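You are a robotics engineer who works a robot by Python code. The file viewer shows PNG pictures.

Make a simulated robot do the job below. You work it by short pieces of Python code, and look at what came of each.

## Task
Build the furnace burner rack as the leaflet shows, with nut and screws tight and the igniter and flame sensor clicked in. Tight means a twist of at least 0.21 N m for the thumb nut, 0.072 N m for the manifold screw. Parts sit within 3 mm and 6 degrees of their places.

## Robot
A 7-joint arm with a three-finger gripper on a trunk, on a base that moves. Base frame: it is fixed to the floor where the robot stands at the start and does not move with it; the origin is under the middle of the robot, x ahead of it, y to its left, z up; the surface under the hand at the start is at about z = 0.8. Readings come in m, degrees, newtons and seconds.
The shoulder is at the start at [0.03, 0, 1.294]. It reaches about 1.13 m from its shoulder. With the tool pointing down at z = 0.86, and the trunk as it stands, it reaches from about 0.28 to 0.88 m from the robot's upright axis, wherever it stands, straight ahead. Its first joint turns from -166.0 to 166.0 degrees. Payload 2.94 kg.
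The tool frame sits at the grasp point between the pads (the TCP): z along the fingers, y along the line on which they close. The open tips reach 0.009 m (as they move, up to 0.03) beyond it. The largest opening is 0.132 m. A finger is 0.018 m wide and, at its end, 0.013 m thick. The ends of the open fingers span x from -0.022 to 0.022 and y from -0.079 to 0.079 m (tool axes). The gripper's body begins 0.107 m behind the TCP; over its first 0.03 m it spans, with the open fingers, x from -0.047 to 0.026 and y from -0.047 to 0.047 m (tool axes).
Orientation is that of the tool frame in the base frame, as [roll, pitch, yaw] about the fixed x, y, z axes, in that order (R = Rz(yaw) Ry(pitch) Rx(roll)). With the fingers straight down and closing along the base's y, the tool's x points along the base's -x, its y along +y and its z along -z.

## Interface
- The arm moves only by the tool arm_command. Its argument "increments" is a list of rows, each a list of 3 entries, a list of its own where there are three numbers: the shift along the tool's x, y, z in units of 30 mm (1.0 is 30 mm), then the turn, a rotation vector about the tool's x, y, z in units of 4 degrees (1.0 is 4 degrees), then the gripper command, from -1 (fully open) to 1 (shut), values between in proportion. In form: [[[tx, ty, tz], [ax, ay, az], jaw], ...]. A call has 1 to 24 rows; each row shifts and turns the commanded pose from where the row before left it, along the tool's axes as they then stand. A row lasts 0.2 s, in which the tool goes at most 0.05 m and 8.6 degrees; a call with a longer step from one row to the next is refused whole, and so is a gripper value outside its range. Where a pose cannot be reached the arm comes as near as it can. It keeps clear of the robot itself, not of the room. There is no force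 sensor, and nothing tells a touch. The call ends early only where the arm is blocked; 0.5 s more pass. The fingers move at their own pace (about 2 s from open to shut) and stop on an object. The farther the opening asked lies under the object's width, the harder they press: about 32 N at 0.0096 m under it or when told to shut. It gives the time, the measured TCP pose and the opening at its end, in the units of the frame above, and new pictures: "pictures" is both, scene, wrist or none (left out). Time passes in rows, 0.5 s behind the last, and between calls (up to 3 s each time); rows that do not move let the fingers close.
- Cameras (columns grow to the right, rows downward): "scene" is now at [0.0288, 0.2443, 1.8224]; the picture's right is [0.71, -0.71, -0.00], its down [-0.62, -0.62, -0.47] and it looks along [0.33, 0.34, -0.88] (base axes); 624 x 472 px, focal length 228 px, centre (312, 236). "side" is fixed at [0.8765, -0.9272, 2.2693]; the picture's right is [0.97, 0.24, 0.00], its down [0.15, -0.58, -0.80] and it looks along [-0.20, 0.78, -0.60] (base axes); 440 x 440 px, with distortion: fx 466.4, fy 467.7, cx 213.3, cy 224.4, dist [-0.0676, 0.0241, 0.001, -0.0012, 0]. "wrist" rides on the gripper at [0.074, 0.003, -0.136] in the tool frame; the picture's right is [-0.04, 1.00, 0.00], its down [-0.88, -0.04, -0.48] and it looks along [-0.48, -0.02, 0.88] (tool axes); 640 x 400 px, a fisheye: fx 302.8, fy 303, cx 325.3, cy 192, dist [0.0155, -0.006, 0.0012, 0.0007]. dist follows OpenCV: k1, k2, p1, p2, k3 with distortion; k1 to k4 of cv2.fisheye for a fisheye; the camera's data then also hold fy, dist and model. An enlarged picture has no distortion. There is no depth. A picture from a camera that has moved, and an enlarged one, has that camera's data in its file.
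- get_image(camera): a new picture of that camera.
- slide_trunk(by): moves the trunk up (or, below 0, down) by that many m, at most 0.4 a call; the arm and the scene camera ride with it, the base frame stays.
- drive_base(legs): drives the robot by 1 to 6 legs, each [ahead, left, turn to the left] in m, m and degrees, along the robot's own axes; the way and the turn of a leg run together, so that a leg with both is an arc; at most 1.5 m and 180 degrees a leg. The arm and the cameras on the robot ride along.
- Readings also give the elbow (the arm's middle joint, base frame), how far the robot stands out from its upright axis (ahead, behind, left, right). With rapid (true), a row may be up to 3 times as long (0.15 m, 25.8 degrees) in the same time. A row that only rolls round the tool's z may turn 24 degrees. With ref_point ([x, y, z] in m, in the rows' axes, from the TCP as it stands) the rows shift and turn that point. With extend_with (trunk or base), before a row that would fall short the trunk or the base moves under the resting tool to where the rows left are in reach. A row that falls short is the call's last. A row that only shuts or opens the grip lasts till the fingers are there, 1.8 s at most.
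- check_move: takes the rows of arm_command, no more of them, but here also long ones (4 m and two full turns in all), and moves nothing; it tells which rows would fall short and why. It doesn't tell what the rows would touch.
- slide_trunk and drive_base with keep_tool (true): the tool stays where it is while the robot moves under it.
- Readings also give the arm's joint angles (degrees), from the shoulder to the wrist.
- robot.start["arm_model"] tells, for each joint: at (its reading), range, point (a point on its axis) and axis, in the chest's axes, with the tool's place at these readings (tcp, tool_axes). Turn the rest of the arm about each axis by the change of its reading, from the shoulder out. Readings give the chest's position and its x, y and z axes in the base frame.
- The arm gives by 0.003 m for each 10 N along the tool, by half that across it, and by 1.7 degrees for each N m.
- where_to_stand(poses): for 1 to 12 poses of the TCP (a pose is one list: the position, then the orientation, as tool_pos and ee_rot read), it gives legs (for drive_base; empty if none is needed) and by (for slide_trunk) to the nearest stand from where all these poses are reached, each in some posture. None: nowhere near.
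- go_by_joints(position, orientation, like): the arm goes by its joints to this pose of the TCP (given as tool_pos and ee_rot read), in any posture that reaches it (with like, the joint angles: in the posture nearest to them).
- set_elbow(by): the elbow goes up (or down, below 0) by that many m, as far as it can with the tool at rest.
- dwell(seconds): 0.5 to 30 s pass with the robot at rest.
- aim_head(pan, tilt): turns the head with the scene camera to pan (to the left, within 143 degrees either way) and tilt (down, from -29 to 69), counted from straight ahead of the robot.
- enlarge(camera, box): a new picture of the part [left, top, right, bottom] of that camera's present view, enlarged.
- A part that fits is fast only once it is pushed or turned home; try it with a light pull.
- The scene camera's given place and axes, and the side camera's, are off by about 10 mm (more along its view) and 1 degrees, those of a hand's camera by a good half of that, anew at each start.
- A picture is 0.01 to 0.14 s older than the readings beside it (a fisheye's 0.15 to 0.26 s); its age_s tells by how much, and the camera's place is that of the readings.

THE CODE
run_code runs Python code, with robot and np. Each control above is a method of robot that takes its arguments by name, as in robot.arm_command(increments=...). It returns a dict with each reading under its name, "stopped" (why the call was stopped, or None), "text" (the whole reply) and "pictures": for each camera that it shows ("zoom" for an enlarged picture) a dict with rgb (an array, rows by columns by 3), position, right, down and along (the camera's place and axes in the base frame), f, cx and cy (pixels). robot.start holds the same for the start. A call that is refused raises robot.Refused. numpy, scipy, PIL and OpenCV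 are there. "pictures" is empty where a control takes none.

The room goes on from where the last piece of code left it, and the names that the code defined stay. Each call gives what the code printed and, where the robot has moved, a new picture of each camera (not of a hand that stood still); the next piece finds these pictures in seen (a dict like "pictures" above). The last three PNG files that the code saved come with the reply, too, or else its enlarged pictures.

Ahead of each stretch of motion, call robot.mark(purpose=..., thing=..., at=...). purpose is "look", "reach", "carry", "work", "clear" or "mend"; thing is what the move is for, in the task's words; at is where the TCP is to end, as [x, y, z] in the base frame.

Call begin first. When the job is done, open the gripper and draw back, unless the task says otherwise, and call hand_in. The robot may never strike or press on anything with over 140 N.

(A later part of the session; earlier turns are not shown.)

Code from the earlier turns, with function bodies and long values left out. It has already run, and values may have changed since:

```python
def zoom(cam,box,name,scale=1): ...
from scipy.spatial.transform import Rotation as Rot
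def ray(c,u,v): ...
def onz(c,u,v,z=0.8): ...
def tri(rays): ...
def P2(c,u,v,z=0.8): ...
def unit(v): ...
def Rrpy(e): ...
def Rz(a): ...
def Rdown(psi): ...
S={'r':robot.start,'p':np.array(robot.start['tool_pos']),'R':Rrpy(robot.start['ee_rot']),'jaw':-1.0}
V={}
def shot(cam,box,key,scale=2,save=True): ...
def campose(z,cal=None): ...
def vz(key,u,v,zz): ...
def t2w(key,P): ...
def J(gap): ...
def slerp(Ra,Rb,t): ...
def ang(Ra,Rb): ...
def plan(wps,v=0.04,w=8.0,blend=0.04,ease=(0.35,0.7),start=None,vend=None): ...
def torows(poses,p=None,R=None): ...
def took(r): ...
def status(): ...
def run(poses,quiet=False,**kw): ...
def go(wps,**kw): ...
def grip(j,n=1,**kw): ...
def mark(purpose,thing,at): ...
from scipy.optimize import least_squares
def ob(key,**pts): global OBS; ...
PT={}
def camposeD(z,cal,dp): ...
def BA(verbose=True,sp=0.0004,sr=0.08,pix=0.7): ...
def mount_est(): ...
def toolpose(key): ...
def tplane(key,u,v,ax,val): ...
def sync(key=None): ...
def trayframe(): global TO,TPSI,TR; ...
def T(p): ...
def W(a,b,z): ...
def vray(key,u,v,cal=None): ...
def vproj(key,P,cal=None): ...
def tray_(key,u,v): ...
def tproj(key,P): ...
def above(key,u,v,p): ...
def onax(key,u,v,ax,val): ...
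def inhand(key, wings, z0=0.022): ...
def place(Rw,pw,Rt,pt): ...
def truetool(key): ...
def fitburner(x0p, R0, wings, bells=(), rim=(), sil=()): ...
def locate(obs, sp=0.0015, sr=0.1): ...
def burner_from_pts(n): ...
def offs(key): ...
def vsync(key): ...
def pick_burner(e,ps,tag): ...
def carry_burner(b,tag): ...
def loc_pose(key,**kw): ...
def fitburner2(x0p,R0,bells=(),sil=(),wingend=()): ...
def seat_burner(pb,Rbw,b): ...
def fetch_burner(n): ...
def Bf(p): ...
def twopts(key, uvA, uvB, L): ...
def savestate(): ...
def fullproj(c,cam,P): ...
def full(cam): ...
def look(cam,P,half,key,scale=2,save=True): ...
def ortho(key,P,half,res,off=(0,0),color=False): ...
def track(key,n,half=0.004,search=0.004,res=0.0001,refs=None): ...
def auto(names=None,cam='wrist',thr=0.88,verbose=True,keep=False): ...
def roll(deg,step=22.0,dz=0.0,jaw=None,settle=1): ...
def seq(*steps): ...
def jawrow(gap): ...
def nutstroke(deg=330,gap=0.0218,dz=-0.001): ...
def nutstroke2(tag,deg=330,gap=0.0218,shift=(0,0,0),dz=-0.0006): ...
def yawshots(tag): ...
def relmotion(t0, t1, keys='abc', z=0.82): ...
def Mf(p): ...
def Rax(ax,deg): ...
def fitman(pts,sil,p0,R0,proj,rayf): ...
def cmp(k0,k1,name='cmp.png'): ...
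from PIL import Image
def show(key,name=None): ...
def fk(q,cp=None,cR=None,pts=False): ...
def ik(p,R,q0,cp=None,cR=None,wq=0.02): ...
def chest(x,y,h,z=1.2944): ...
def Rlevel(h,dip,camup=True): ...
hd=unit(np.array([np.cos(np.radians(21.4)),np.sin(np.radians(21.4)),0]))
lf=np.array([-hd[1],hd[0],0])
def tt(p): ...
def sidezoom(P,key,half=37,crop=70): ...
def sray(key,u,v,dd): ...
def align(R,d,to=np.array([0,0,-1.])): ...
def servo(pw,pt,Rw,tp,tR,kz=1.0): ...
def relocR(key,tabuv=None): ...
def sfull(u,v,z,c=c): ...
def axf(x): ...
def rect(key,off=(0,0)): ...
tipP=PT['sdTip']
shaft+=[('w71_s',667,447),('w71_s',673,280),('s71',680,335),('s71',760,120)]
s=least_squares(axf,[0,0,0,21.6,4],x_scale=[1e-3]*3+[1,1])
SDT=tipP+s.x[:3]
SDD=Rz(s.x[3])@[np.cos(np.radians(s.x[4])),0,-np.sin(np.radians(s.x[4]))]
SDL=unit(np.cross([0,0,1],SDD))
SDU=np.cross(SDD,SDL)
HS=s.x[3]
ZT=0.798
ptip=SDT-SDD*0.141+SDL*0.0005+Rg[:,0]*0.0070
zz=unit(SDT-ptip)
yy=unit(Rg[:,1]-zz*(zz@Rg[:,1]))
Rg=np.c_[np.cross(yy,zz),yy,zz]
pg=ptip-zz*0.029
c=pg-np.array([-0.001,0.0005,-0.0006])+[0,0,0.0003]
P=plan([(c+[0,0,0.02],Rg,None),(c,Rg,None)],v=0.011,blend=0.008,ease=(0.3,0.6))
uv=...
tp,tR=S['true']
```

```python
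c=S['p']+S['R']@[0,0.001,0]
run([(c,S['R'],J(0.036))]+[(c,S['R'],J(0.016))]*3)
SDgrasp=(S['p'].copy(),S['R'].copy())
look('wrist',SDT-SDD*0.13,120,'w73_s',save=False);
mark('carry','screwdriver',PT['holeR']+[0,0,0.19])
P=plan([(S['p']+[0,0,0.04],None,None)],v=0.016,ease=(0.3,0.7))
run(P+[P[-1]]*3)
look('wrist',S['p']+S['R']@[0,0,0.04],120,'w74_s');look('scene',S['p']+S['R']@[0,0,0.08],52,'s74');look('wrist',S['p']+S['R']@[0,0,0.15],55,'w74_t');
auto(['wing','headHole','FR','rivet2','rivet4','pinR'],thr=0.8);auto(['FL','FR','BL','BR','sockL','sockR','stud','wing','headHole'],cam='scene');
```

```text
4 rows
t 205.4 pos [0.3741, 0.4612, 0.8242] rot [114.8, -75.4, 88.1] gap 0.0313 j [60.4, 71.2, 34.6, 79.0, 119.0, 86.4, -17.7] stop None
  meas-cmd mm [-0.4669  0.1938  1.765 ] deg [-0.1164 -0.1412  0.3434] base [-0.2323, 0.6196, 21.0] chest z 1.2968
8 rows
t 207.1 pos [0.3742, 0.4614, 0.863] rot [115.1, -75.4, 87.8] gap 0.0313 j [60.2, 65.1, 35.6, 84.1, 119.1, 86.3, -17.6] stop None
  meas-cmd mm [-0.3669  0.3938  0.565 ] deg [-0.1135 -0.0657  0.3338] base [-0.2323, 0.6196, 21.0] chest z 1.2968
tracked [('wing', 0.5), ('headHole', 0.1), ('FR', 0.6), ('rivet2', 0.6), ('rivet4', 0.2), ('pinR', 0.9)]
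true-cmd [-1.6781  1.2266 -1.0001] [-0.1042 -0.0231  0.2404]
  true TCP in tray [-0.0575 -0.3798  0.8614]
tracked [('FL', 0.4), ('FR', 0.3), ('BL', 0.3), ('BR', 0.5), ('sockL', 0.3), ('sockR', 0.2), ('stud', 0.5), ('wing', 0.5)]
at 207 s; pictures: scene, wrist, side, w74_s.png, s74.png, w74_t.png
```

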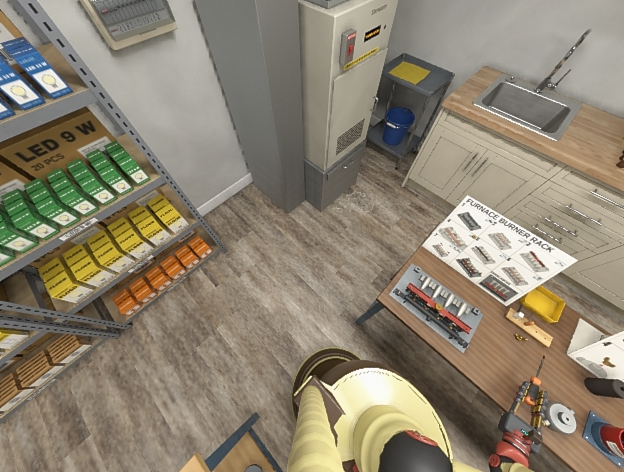

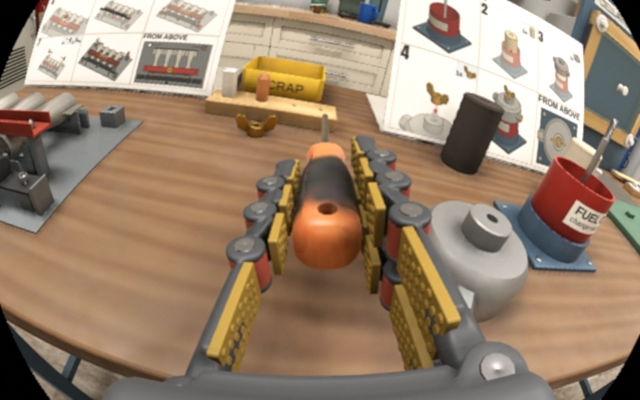

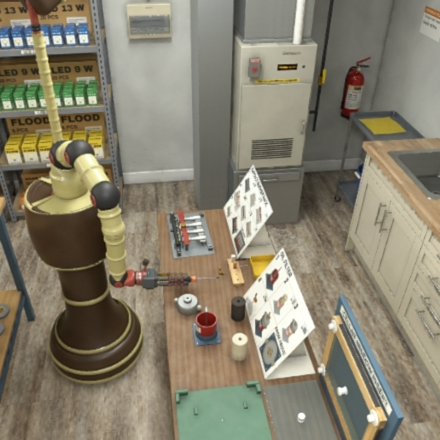

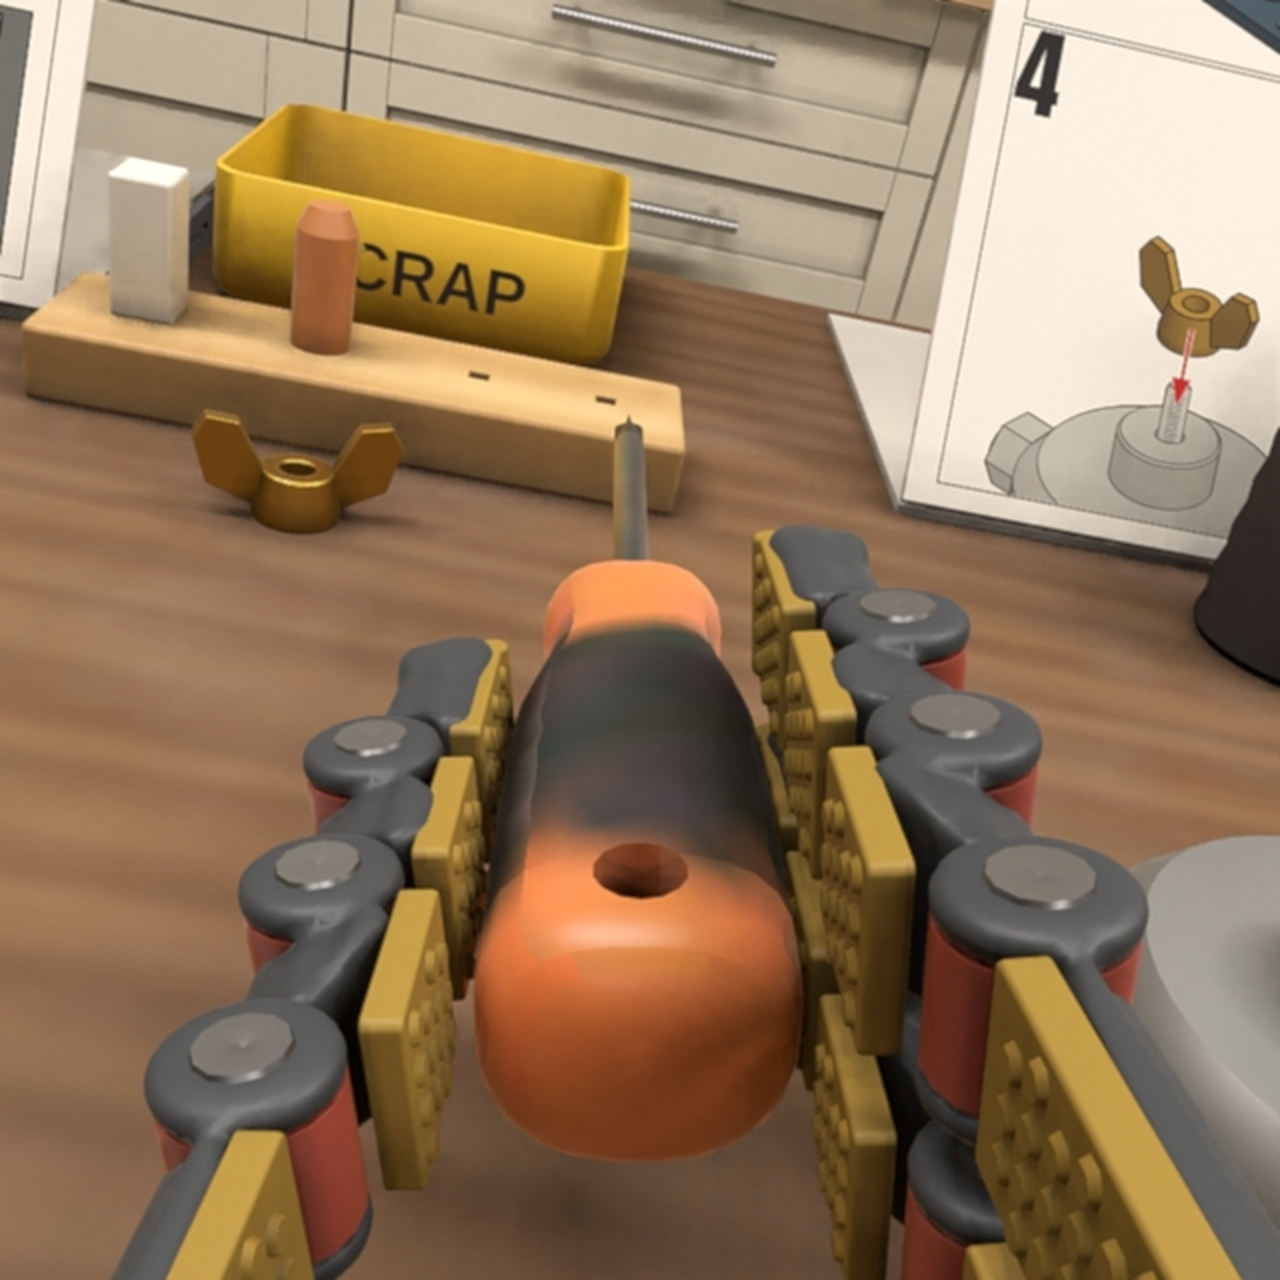

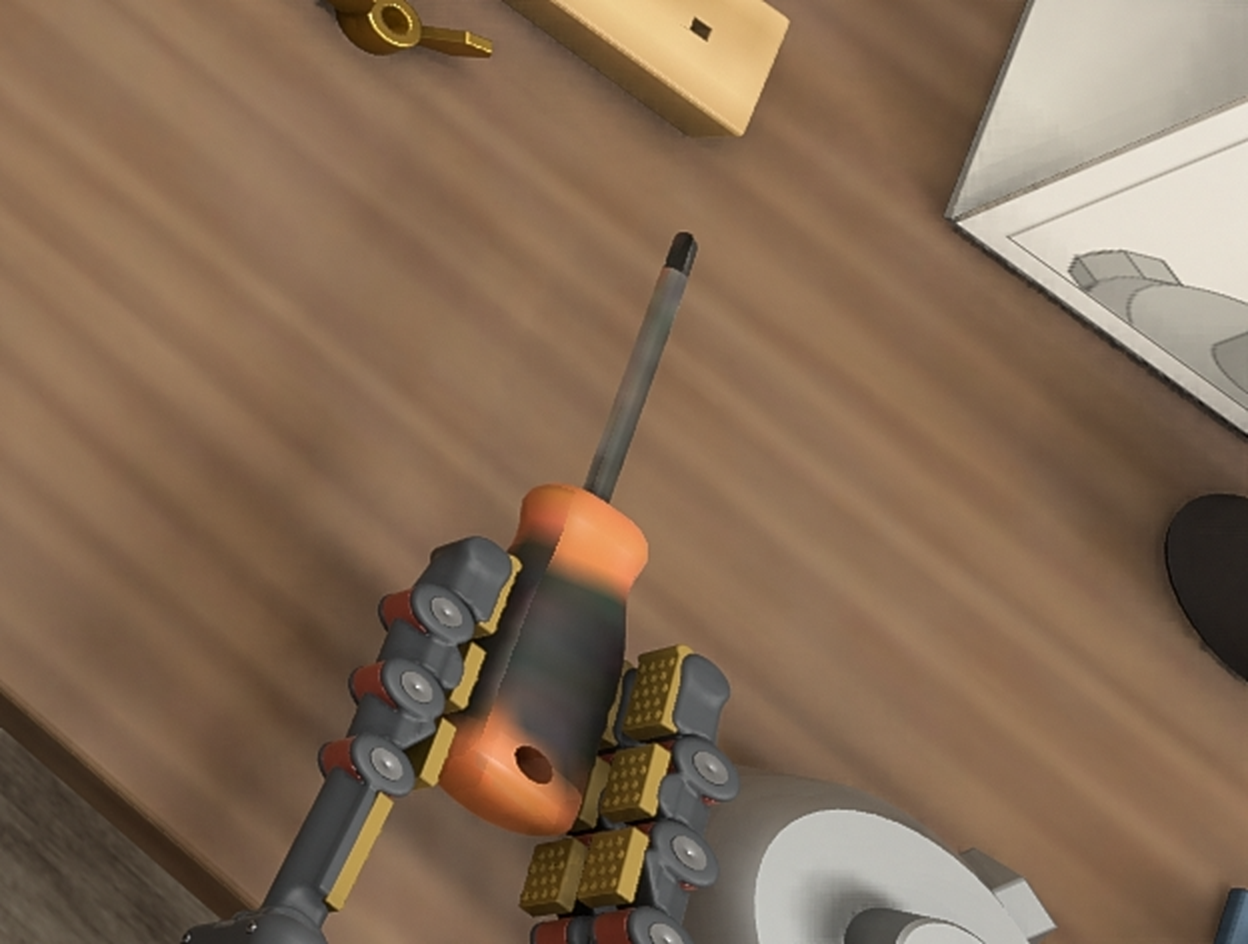

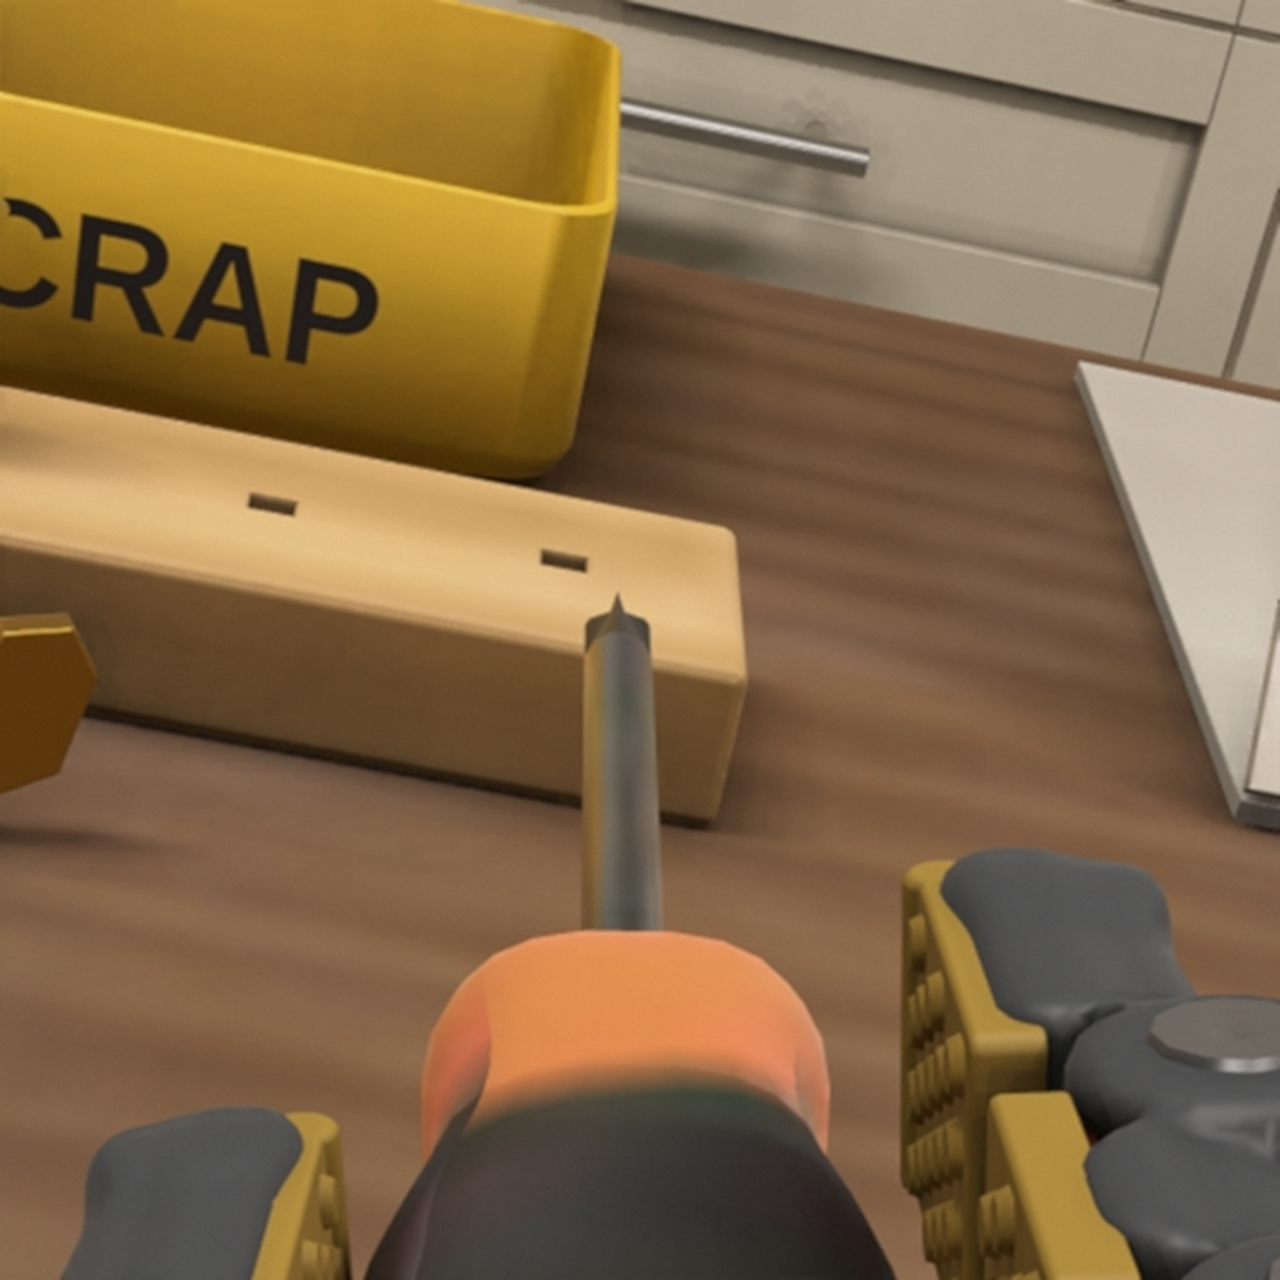

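```python
tp,tR=S['true']
h,e=tri([vray('w74_s',640,870),vray('s74',533,765)]);print('hole',tt(h),e)
def dfit(x):
    a=tp+tR@x[:3];d=tR@unit(np.array([x[3],x[4],1]));up=unit(tR@[np.cos(x[5]),np.sin(x[5]),0]);up=unit(up-d*(up@d));E=[]
    for k,u,v in [('w74_t',622.5,925),('w74_t',618.5,650),('s74',598,492),('s74',678,272)]:
        o,r=vray(k,u,v);E.append((o-a)@unit(np.cross(r,d))/(0.0001 if k[0]=='w' else 0.0003))
    for k,uv,P,sg in [('w74_s',(640,870),a-d*0.1908+up*0.015,0.0003),('s74',(533,765),a-d*0.1908+up*0.015,0.0004),('s74',(686,233),a,0.0005)]:
        o,r=vray(k,*uv);E+=list(np.cross(P-o,r)/sg)
    return np.array(E)
s=least_squares(dfit,[0,0,0.17,0.05,0,0],x_scale=[1e-3]*3+[.01]*3);print(s.x,np.degrees(s.x[3:]),np.round(s.fun,1))
D_tip=s.x[:3];D_dir=unit(np.array([s.x[3],s.x[4],1]))
o,r=tray_('w74_t',618,594)
for sft in (0.002,0.003,0.004,0.005):
    c=D_tip-D_dir*sft;t=(c[2]-o[2])/r[2];print('fin apex radius if at s=',sft,(o+t*r-c))
o,r=vray('w72_s',637,364)
for sft in (0.003,0.004):
    c=SDT-SDD*sft;t=((c-o)@SDD)/(r@SDD);print('on table',(o+t*r-c)@SDU,(o+t*r-c)@SDL)
z=V['w52_b'];Image.open('w52_b.png').crop((100,720,240,810)).resize((1260,810),Image.LANCZOS).save('c1.png')
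print(vz('w52_b',128,767,0.8035)-SDT)
```

```text
hole [ 0.0064  0.0011 -0.0213] [5.805456016517221e-05, 5.805456016521528e-05]
[ 0.0011 -0.0001  0.17    0.0507 -0.0029  0.0433] [ 2.9065 -0.1662  2.4799] [-0.1  0.1  0.1  0.9 -0.  -0.1 -0.1  0.1  0.2 -0.1  1.3  1.   0.8]
fin apex radius if at s= 0.002 [ 0.0016  0.0001 -0.    ]
fin apex radius if at s= 0.003 [0.0019 0.0001 0.    ]
fin apex radius if at s= 0.004 [0.0022 0.0001 0.    ]
fin apex radius if at s= 0.005 [ 0.0025  0.0001 -0.    ]
on table 0.002465476531403425 0.000635934481774277
on table 0.002758945657893564 0.0006979055822826876
[-0.0158 -0.0069  0.0004]
at 207 s; pictures: c1.png
```

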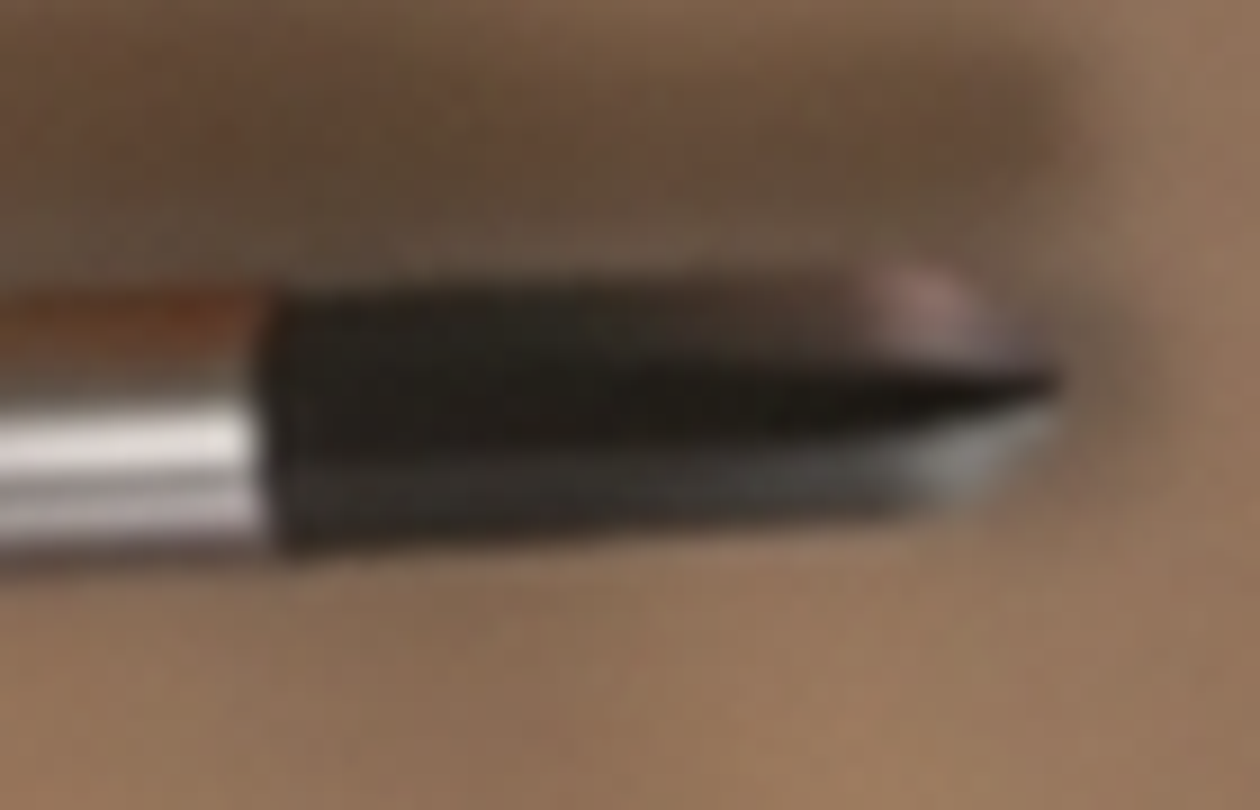

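```python
D_tip=np.array([0.0005,-0.0001,0.170])
# slot headings of the two screws
def slot(key,a,b,z):
    p,q=vz(key,*a,z),vz(key,*b,z);return np.degrees(np.arctan2(*(q-p)[1::-1]))
print('right slots',slot('w62_s',(606,661),(610,749),0.8295),slot('w62_s',(562,706),(653,703),0.8295))
print('left slots',slot('w70_s',(630,686),(631,766),0.8295),slot('w70_s',(589,728),(672,725),0.8295))
print('left top',T(above('w70_s',630,726,PT['holeL'])))
SR=np.r_[PT['holeR'][:2],0.8295]
psi0=7.0+45+45-2.5   # fins lie 2.5 deg off the tool axes
for psi0 in (9.5,99.5,189.5):
    q1,e=ik(SR+[0,0,0.185],Rdown(psi0),[14,25,25,100,0,25,7-psi0]);print(psi0,q1.round(0),e)
q0=np.array(S['r']['joint angles'])
for psi0 in (9.5,99.5):
  q1,e=ik(SR+[0,0,0.185],Rdown(psi0),[14,25,25,100,0,25,7-psi0]);Rp=None;tot=0
  for t in np.linspace(0,1,11):
    p,R,PP=fk(q0+(q1-q0)*t,pts=True);tot+=0 if Rp is None else ang(R,Rp);Rp=R;print(round(t,1),'tcp',T(p).round(3),'tip',T(p+R@D_tip).round(3),round(tot))
```

```text
right slots 7.766026100878809 98.18329360538009
left slots 20.94281831540286 112.45829066137215
left top [-0.0417  0.1482  0.8329]
9.5 [ 15.  20.  26. 106.  -1.  27.  -3.] 0.0010531252680216173
99.5 [ 15.  20.  26. 106.  -1.  27. -93.] 0.0010535222266017058
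189.5 [  13.   39.   -9.  127.   -9.   23. -172.] 10.273128248553126
0.0 tcp [-0.06  -0.381  0.865] tip [ 0.109 -0.389  0.848] 0
0.1 tcp [-0.029 -0.309  0.884] tip [ 0.134 -0.269  0.855] 17
0.2 tcp [-0.02  -0.24   0.898] tip [ 0.123 -0.159  0.854] 34
0.3 tcp [-0.029 -0.183  0.908] tip [ 0.084 -0.072  0.846] 51
0.4 tcp [-0.048 -0.141  0.916] tip [ 0.028 -0.014  0.833] 68
0.5 tcp [-0.072 -0.118  0.922] tip [-0.031  0.01   0.817] 86
0.6 tcp [-0.091 -0.112  0.929] tip [-0.081  0.002  0.804] 103
0.7 tcp [-0.099 -0.119  0.94 ] tip [-0.111 -0.028  0.796] 120
0.8 tcp [-0.094 -0.132  0.957] tip [-0.115 -0.072  0.799] 137
0.9 tcp [-0.074 -0.144  0.982] tip [-0.091 -0.116  0.815] 154
1.0 tcp [-0.042 -0.148  1.014] tip [-0.042 -0.148  0.844] 172
0.0 tcp [-0.06  -0.381  0.865] tip [ 0.109 -0.389  0.848] 0
0.1 tcp [-0.029 -0.309  0.884] tip [ 0.134 -0.269  0.855] 21
0.2 tcp [-0.02  -0.24   0.898] tip [ 0.123 -0.159  0.854] 42
0.3 tcp [-0.029 -0.183  0.908] tip [ 0.084 -0.072  0.846] 65
0.4 tcp [-0.048 -0.141  0.916] tip [ 0.028 -0.014  0.832] 88
0.5 tcp [-0.072 -0.118  0.922] tip [-0.031  0.009  0.817] 111
0.6 tcp [-0.091 -0.112  0.929] tip [-0.081  0.002  0.803] 135
0.7 tcp [-0.099 -0.119  0.94 ] tip [-0.111 -0.029  0.796] 159
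0.8 tcp [-0.094 -0.132  0.957] tip [-0.115 -0.073  0.799] 184
0.9 tcp [-0.074 -0.144  0.982] tip [-0.09  -0.117  0.815] 208
1.0 tcp [-0.042 -0.148  1.014] tip [-0.042 -0.148  0.844] 233
at 207 s; pictures: none, as the robot has not moved
```

```python
def Rzt(h,dip,roll_):  # tool z at heading h, dip below level; roll about tool z
    return Rlevel(h,dip)@Rz(roll_)
def swing(tipA,tipB,hA,dipA,rollA,psiB,bump=0.055,bulge=18,n=14):
    out=[]
    rollB=(hA+180)-psiB      # clockwise roll that ends at heading psiB
    for t in np.linspace(0,1,n+1)[1:]:
        dip=dipA+(90-dipA)*t
        R=Rzt(hA,dip,rollA+(rollB-rollA)*t)
        R=Rax(np.cross(R[:,2],lf),bulge*np.sin(np.pi*t))@R
        tip=tipA+(tipB-tipA)*t;tip[2]+=bump*np.sin(np.pi*t)**0.6
        out.append((tip-R@D_tip,R,None))
    return out
zc=S['R'][:,2];hA=np.degrees(np.arctan2(zc[1],zc[0]));dipA=np.degrees(np.arcsin(-zc[2]));rollA=np.degrees(Rot.from_matrix(Rlevel(hA,dipA).T@S['R']).as_rotvec()[2]);print(hA,dipA,rollA)
for psiB in (99.5+360,9.5+360):
    wps=swing(S['p']+S['R']@D_tip,SR+[0,0,0.012],hA,dipA,rollA,psiB)
    P=plan(wps,v=0.04,w=8.5,blend=0.02,ease=(0.4,0.8));print(len(P));q=np.array(S['r']['joint angles'])
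    for p,R,j in P[1::2]+[P[-1]]:
        q,e=ik(p,R,q);print(T(p+R@D_tip).round(3),T(p-R[:,2]*0.268).round(2),q.round(0),round(e,1))
```

```text
21.865326634763733 6.1565531013261 -13.141887239204996
31
[ 0.107 -0.381  0.857] [-0.33 -0.38  0.93] [ 61.  61.  36.  87. 117.  82. -26.] 0.0
[ 0.097 -0.365  0.872] [-0.33 -0.39  0.98] [ 61.  53.  35.  93. 112.  76. -38.] 0.0
[ 0.087 -0.349  0.881] [-0.32 -0.4   1.03] [ 61.  47.  34.  96. 107.  69. -49.] 0.0
[ 0.076 -0.333  0.887] [-0.31 -0.41  1.07] [ 61.  42.  33.  99. 102.  63. -59.] 0.0
[ 0.066 -0.316  0.892] [-0.3  -0.41  1.11] [ 59.  37.  32. 101.  97.  58. -68.] 0.0
[ 0.055 -0.299  0.896] [-0.28 -0.41  1.15] [ 58.  33.  31. 103.  91.  53. -77.] 0.0
[ 0.044 -0.282  0.898] [-0.27 -0.4   1.18] [ 55.  29.  30. 105.  86.  48. -85.] 0.0
[ 0.032 -0.264  0.898] [-0.24 -0.39  1.21] [ 52.  26.  29. 106.  81.  43. -93.] 0.0
[ 0.021 -0.247  0.896] [-0.22 -0.36  1.24] [  48.   23.   28.  108.   75.   39. -100.] 0.0
[ 0.01  -0.23   0.893] [-0.2  -0.34  1.26] [  44.   20.   27.  110.   68.   34. -105.] 0.0
[-0.    -0.213  0.888] [-0.17 -0.31  1.28] [  39.   18.   27.  111.   59.   29. -108.] 0.0
[-0.011 -0.196  0.882] [-0.14 -0.27  1.29] [  33.   17.   26.  111.   47.   25. -107.] 0.0
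[-0.021 -0.18   0.874] [-0.11 -0.23  1.3 ] [  27.   17.   26.  111.   31.   23. -101.] 0.0
[-0.031 -0.164  0.862] [-0.08 -0.19  1.3 ] [ 21.  18.  26. 109.  14.  24. -95.] 0.0
[-0.04  -0.151  0.845] [-0.05 -0.16  1.28] [ 16.  20.  26. 107.   2.  26. -93.] 0.0
[-0.042 -0.148  0.842] [-0.04 -0.15  1.28] [ 15.  21.  26. 106.  -1.  27. -92.] 0.0
22
[ 0.105 -0.377  0.861] [-0.33 -0.38  0.94] [ 61.  59.  35.  89. 116.  81. -24.] 0.0
[ 0.09  -0.355  0.878] [-0.32 -0.39  1.01] [ 61.  49.  35.  95. 109.  72. -32.] 0.0
[ 0.075 -0.332  0.888] [-0.31 -0.41  1.08] [ 61.  42.  33.  99. 102.  63. -38.] 0.0
[ 0.06  -0.307  0.894] [-0.29 -0.41  1.13] [ 59.  35.  31. 102.  94.  55. -42.] 0.0
[ 0.044 -0.282  0.898] [-0.27 -0.4   1.18] [ 55.  29.  30. 105.  86.  48. -45.] 0.0
[ 0.027 -0.256  0.897] [-0.23 -0.38  1.23] [ 50.  24.  28. 107.  78.  41. -47.] 0.0
[ 0.011 -0.23   0.893] [-0.2  -0.34  1.26] [ 44.  20.  27. 110.  68.  34. -46.] 0.0
[-0.005 -0.206  0.886] [-0.16 -0.29  1.29] [ 37.  17.  26. 111.  54.  27. -40.] 0.0
[-0.02  -0.183  0.875] [-0.11 -0.24  1.3 ] [ 28.  17.  26. 111.  33.  23. -25.] 0.0
[-0.034 -0.16   0.858] [-0.07 -0.18  1.29] [ 20.  18.  26. 109.  10.  25.  -9.] 0.0
[-0.042 -0.148  0.842] [-0.04 -0.15  1.28] [ 15.  21.  26. 106.  -1.  27.  -2.] 0.0
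[-0.042 -0.148  0.842] [-0.04 -0.15  1.28] [ 15.  21.  26. 106.  -1.  27.  -2.] 0.0
at 207 s; pictures: none, as the robot has not moved
```

```python
wps=swing(S['p']+S['R']@D_tip,SR+[0,0,0.011],hA,dipA,rollA,9.5+360,n=20)
P=plan(wps,v=0.04,w=8.5,blend=0.02,ease=(0.35,0.75));print(len(P),ang(P[-1][1],Rdown(9.5)))
print(robot.check_move(increments=torows(P[:24]))['text'])
SDpath=[(S['p'].copy(),S['R'].copy(),S['jaw'])]+P
run(P+[P[-1]]*(24-len(P) if len(P)<22 else 0))
LM=['FL','FR','BL','BR','sockL','sockR','pinL','pinR','stud','wing','headHole','sockR1','sockR2','sockR3','sockR4','rivet2']
auto(LM,thr=0.85)
look('wrist',SR,54,'w75_t');look('scene',SR,52,'s75');sidezoom(PT['holeR']+[0,0,0.045],'d75')
```

```text
22 1.5749096663340344e-14
every row is in reach
22 rows
t 212.6 pos [0.289, 0.6804, 1.0106] rot [-179.9, 0.0, -170.5] gap 0.0313 j [15.3, 25.9, 15.5, 113.6, -0.1, 24.5, -3.8] stop None
  meas-cmd mm [-0.4329  1.1098  0.1   ] deg [-0.0986 -0.0165  0.    ] base [-0.2323, 0.6196, 21.0] chest z 1.2963
tracked [('FL', 0.5), ('FR', 1.9), ('BL', 1.5), ('sockL', 2.5), ('pinL', 1.8), ('headHole', 0.3), ('rivet2', 1.6)]
true-cmd [-0.0827  1.3975  0.3208] [-0.1016 -0.2072  0.0503]
  true TCP in tray [-0.0409 -0.1465  1.0108]
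at 213 s; pictures: scene, wrist, side, w75_t.png, s75.png, d75.png
```

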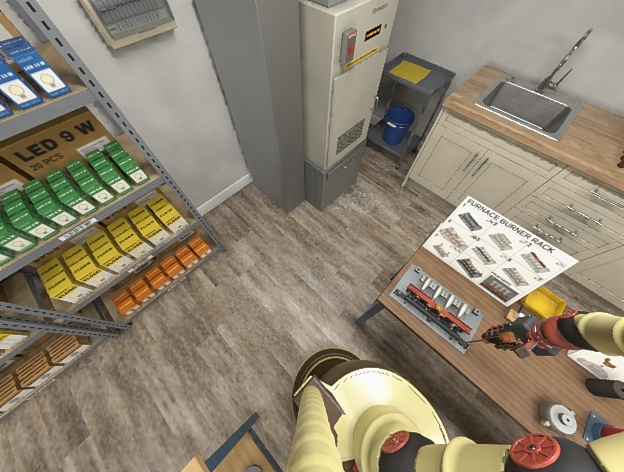

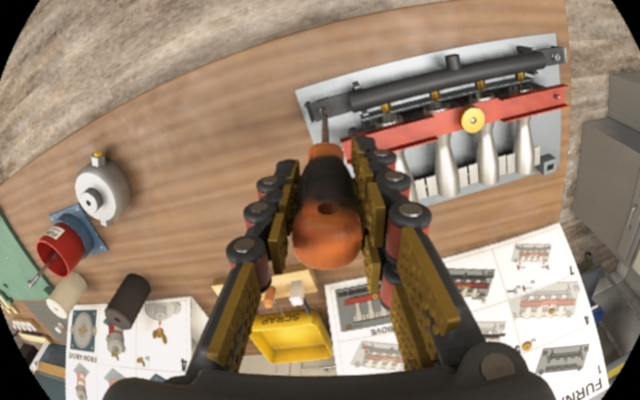

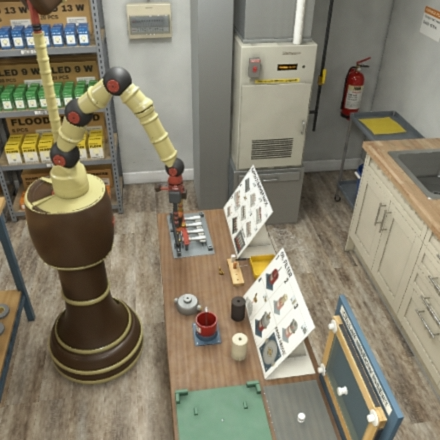

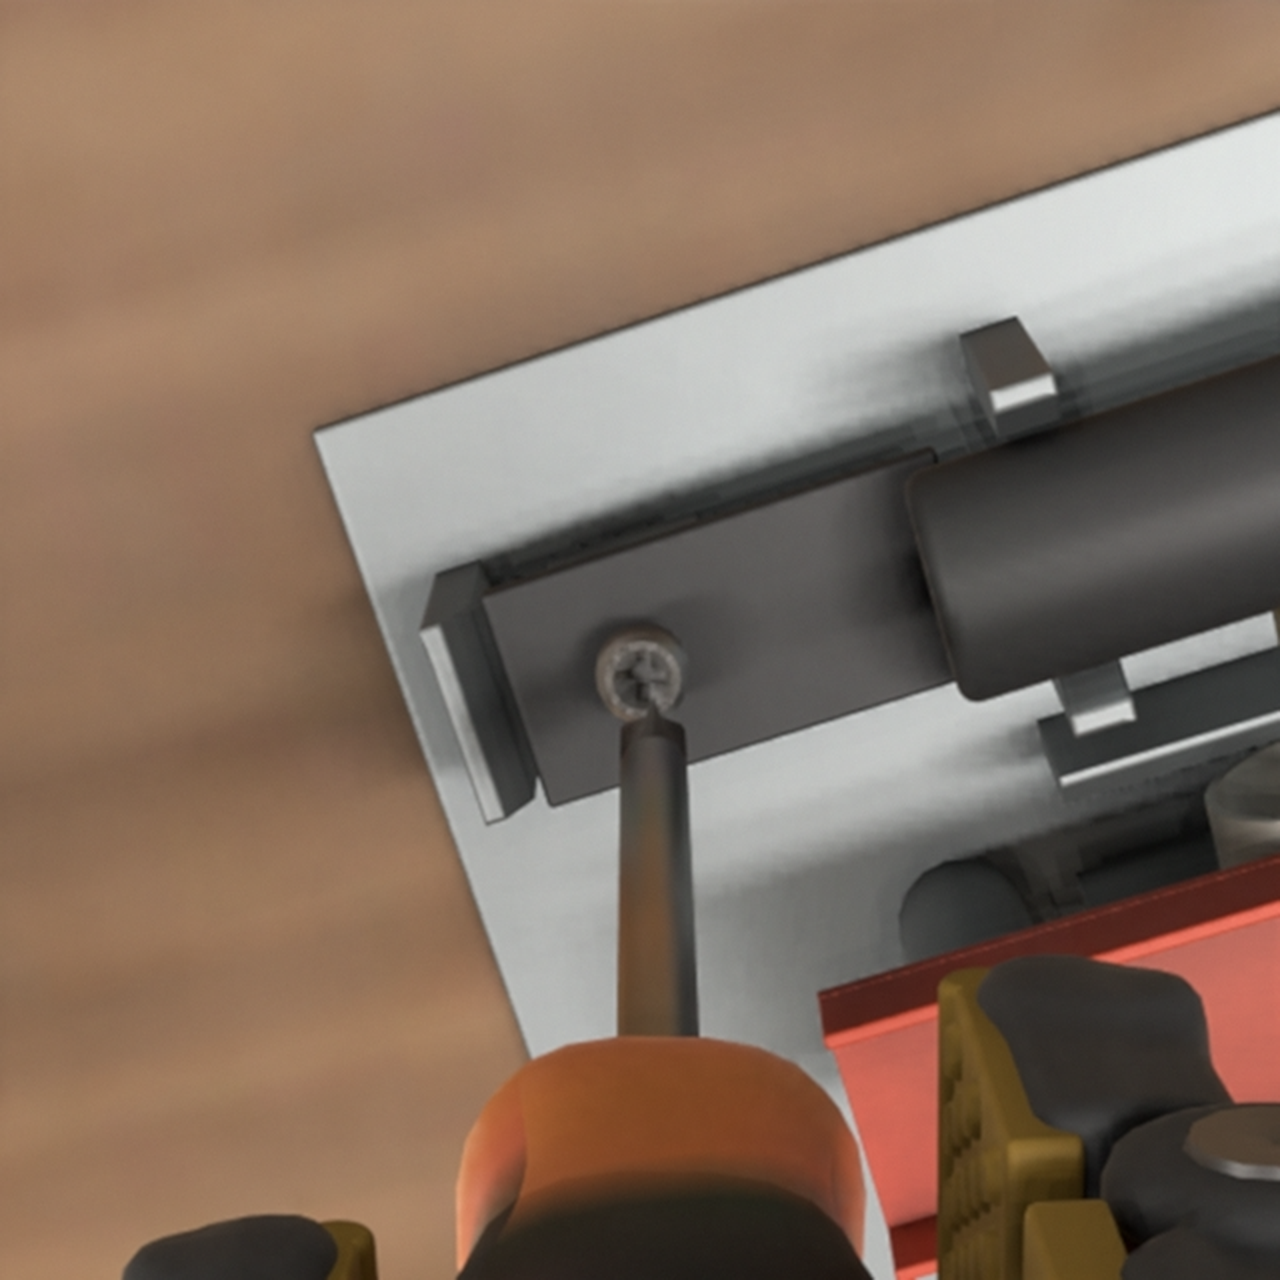

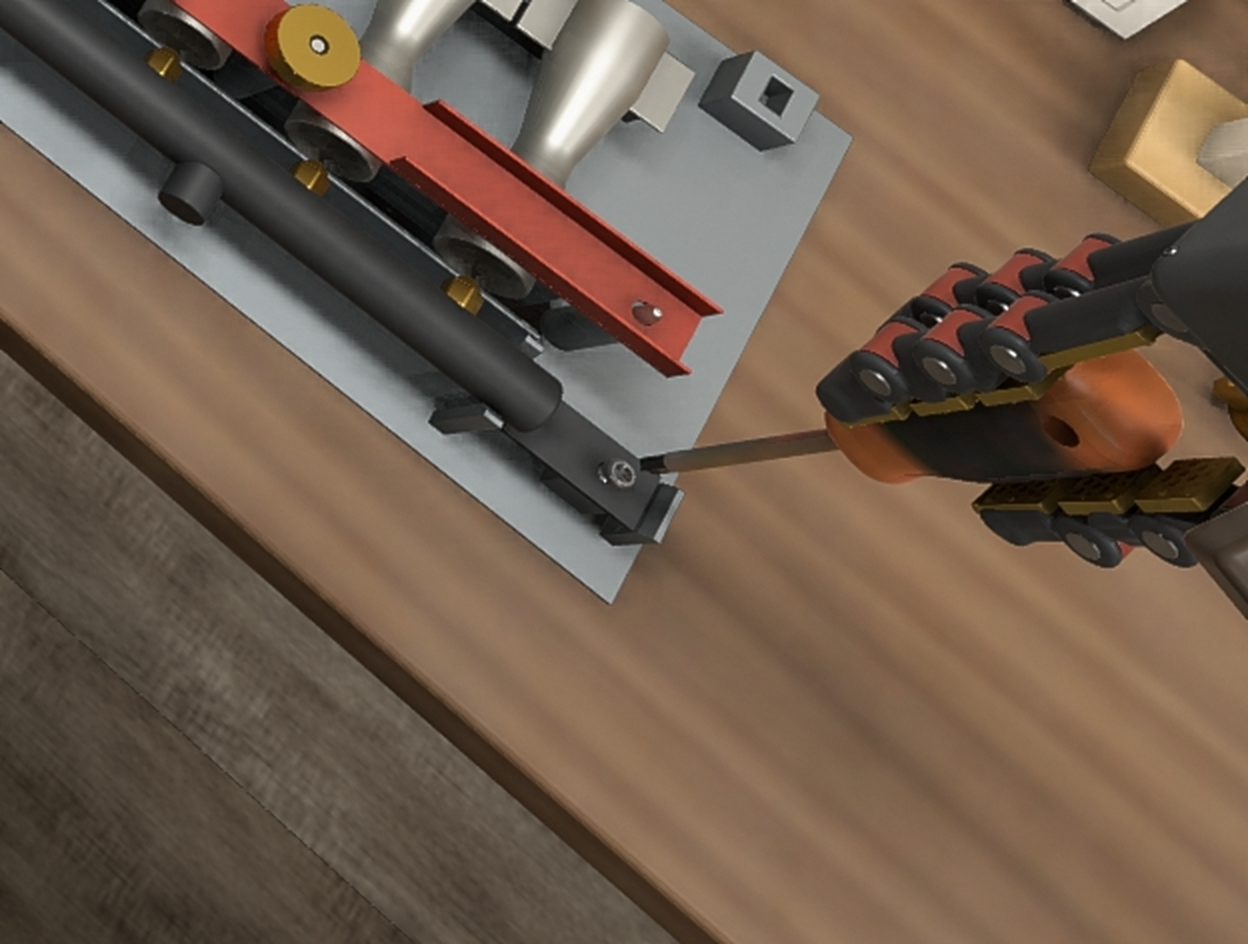

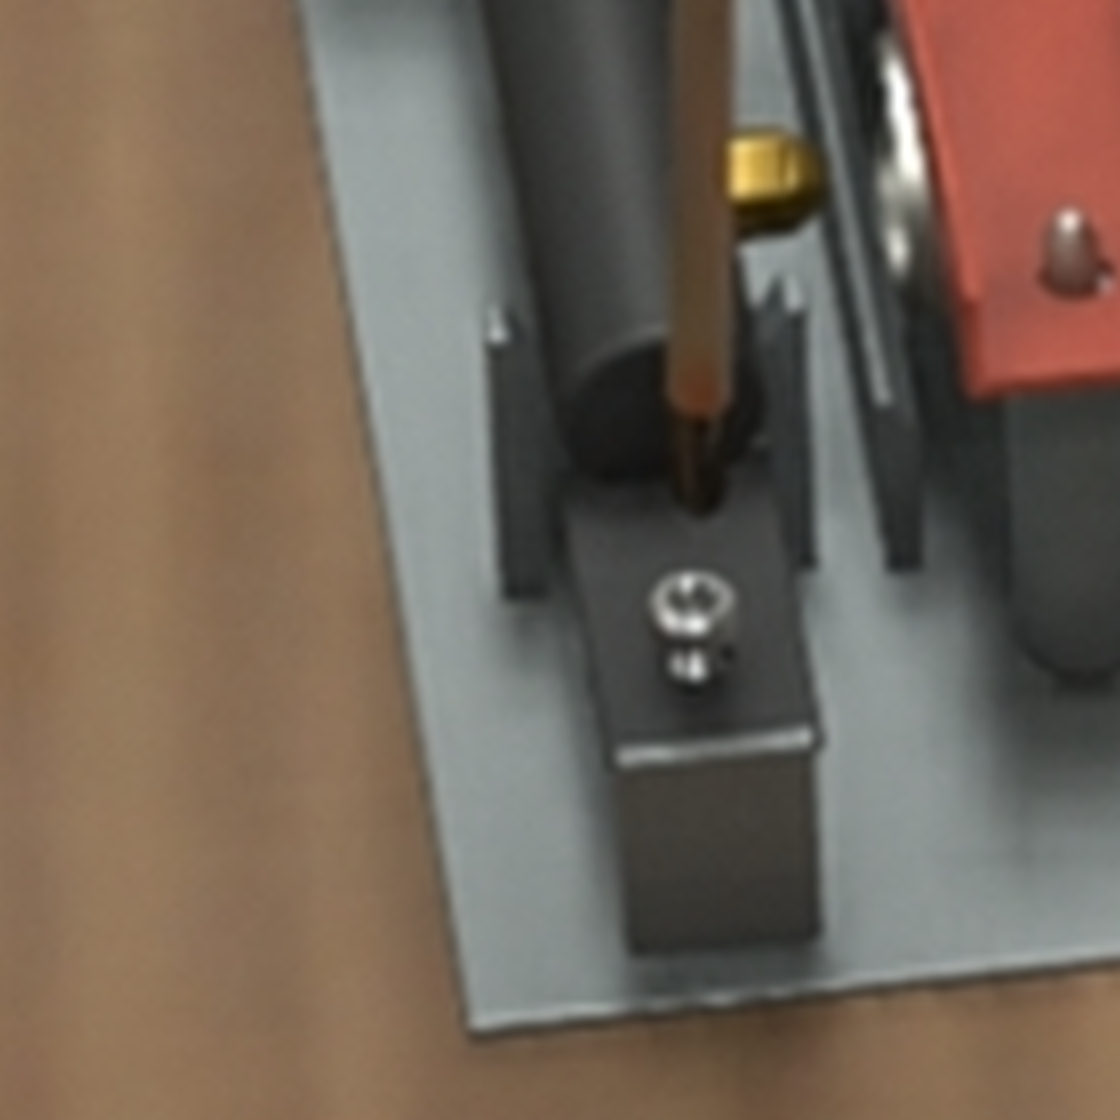

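```python
def crop(key,c,half,out,size=1000):
    Image.open(key+'.png').crop((c[0]-half,c[1]-half,c[0]+half,c[1]+half)).resize((size,size),Image.LANCZOS).save(out+'.png')
crop('w75_t',(645,695),100,'c1');crop('s75',(640,470),50,'c2')
print(tplane('w75_t',653,701,2,0.1667),tplane('w74_t',618,594,2,0.1667))
```

```text
[ 0.0028 -0.0001  0.1667] [ 0.0029 -0.      0.1667]
at 213 s; pictures: c1.png, c2.png
```

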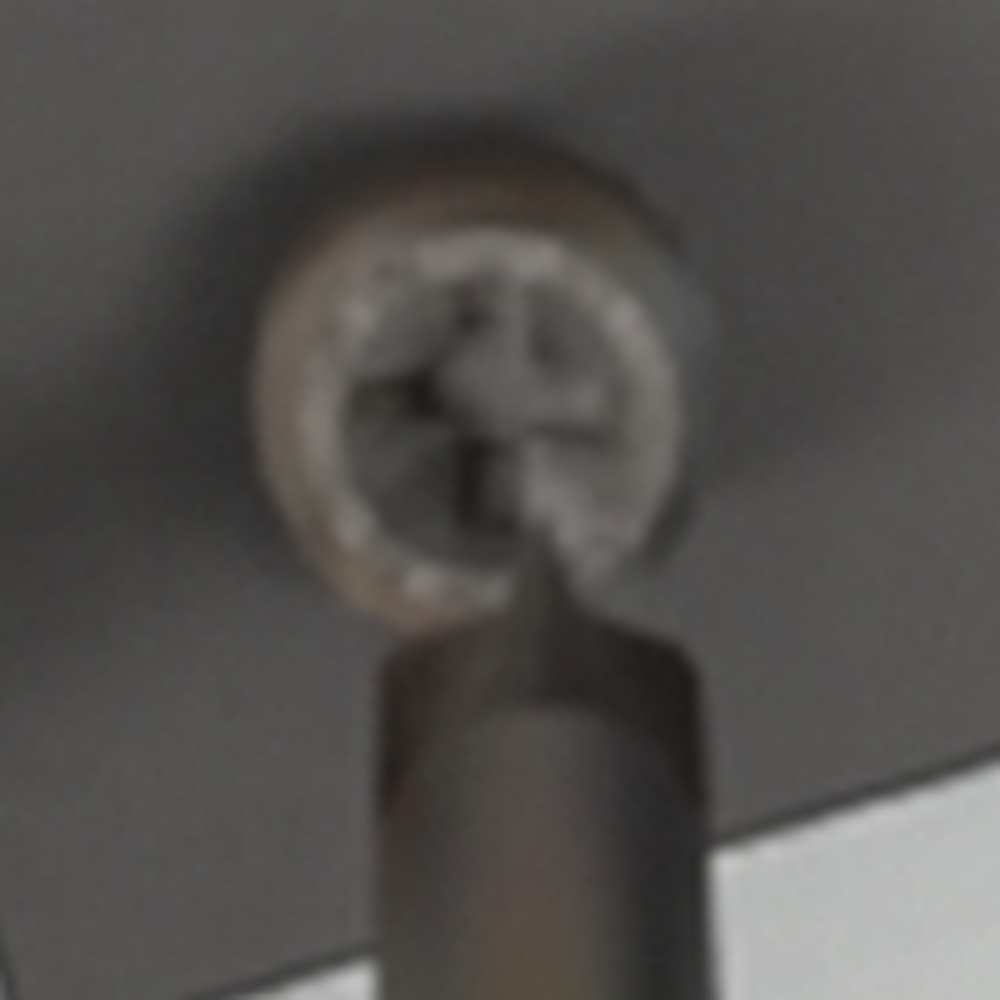

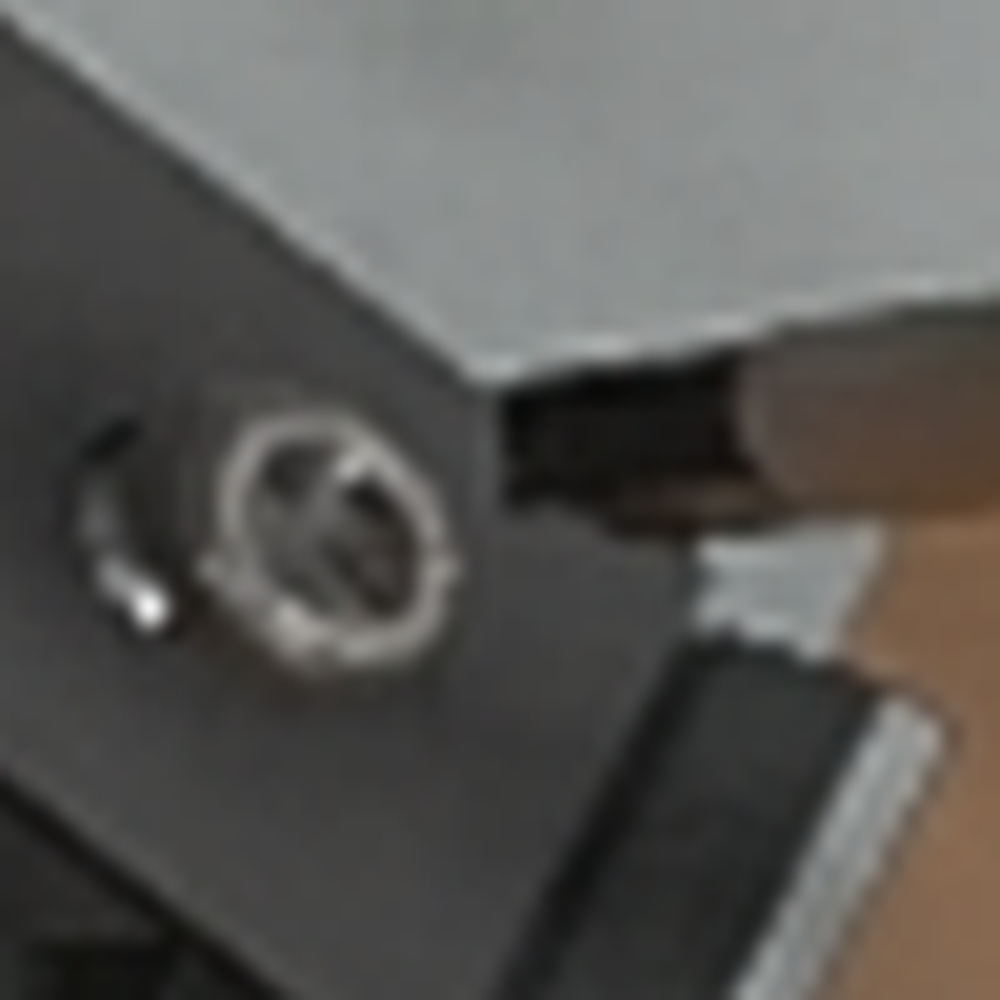

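```python
auto(LM,cam='scene')
tp,tR=S['true']
H,e=tri([vray('w75_t',642.6,679),vray('s75',623.3,474)]);print('head',T(H),e)
dd=vproj('d75',H)-V['d75']['off']-[692,598]
tipm,e=tri([vray('s75',640,465.5),sray('d75',700,514,dd)]);print('tip scene+side',T(tipm),tt(tipm),e)
bm,e=tri([vray('s75',670,463),sray('d75',699,398,dd)]);print('band',T(bm),tt(bm),e)
print('model tip',T(tp+tR@D_tip),'band',tt(tp+tR@(D_tip-D_dir*0.017)))
print('head in tool',tt(H))
```

```text
tracked [('FL', 0.2), ('FR', 0.7), ('BL', 0.2), ('BR', 0.7), ('sockL', 0.9), ('sockR', 0.2), ('stud', 0.5)]
head [-0.042  -0.1479  0.829 ] [6.912307533115907e-05, 6.912307533145838e-05]
tip scene+side [-0.0405 -0.1468  0.8389] [0.0001 0.0003 0.172 ] [4.981407562051472e-05, 4.9814075620542544e-05]
band [-0.0401 -0.1472  0.8541] [-0.0004 -0.      0.1568] [0.00015869458851057507, 0.00015869458851060293]
model tip [-0.041  -0.147   0.8408] band [-0.0004 -0.0001  0.153 ]
head in tool [ 0.0013 -0.0012  0.1818]
at 213 s; pictures: 732_zoom.png, 733_zoom.png, 734_zoom.png
```

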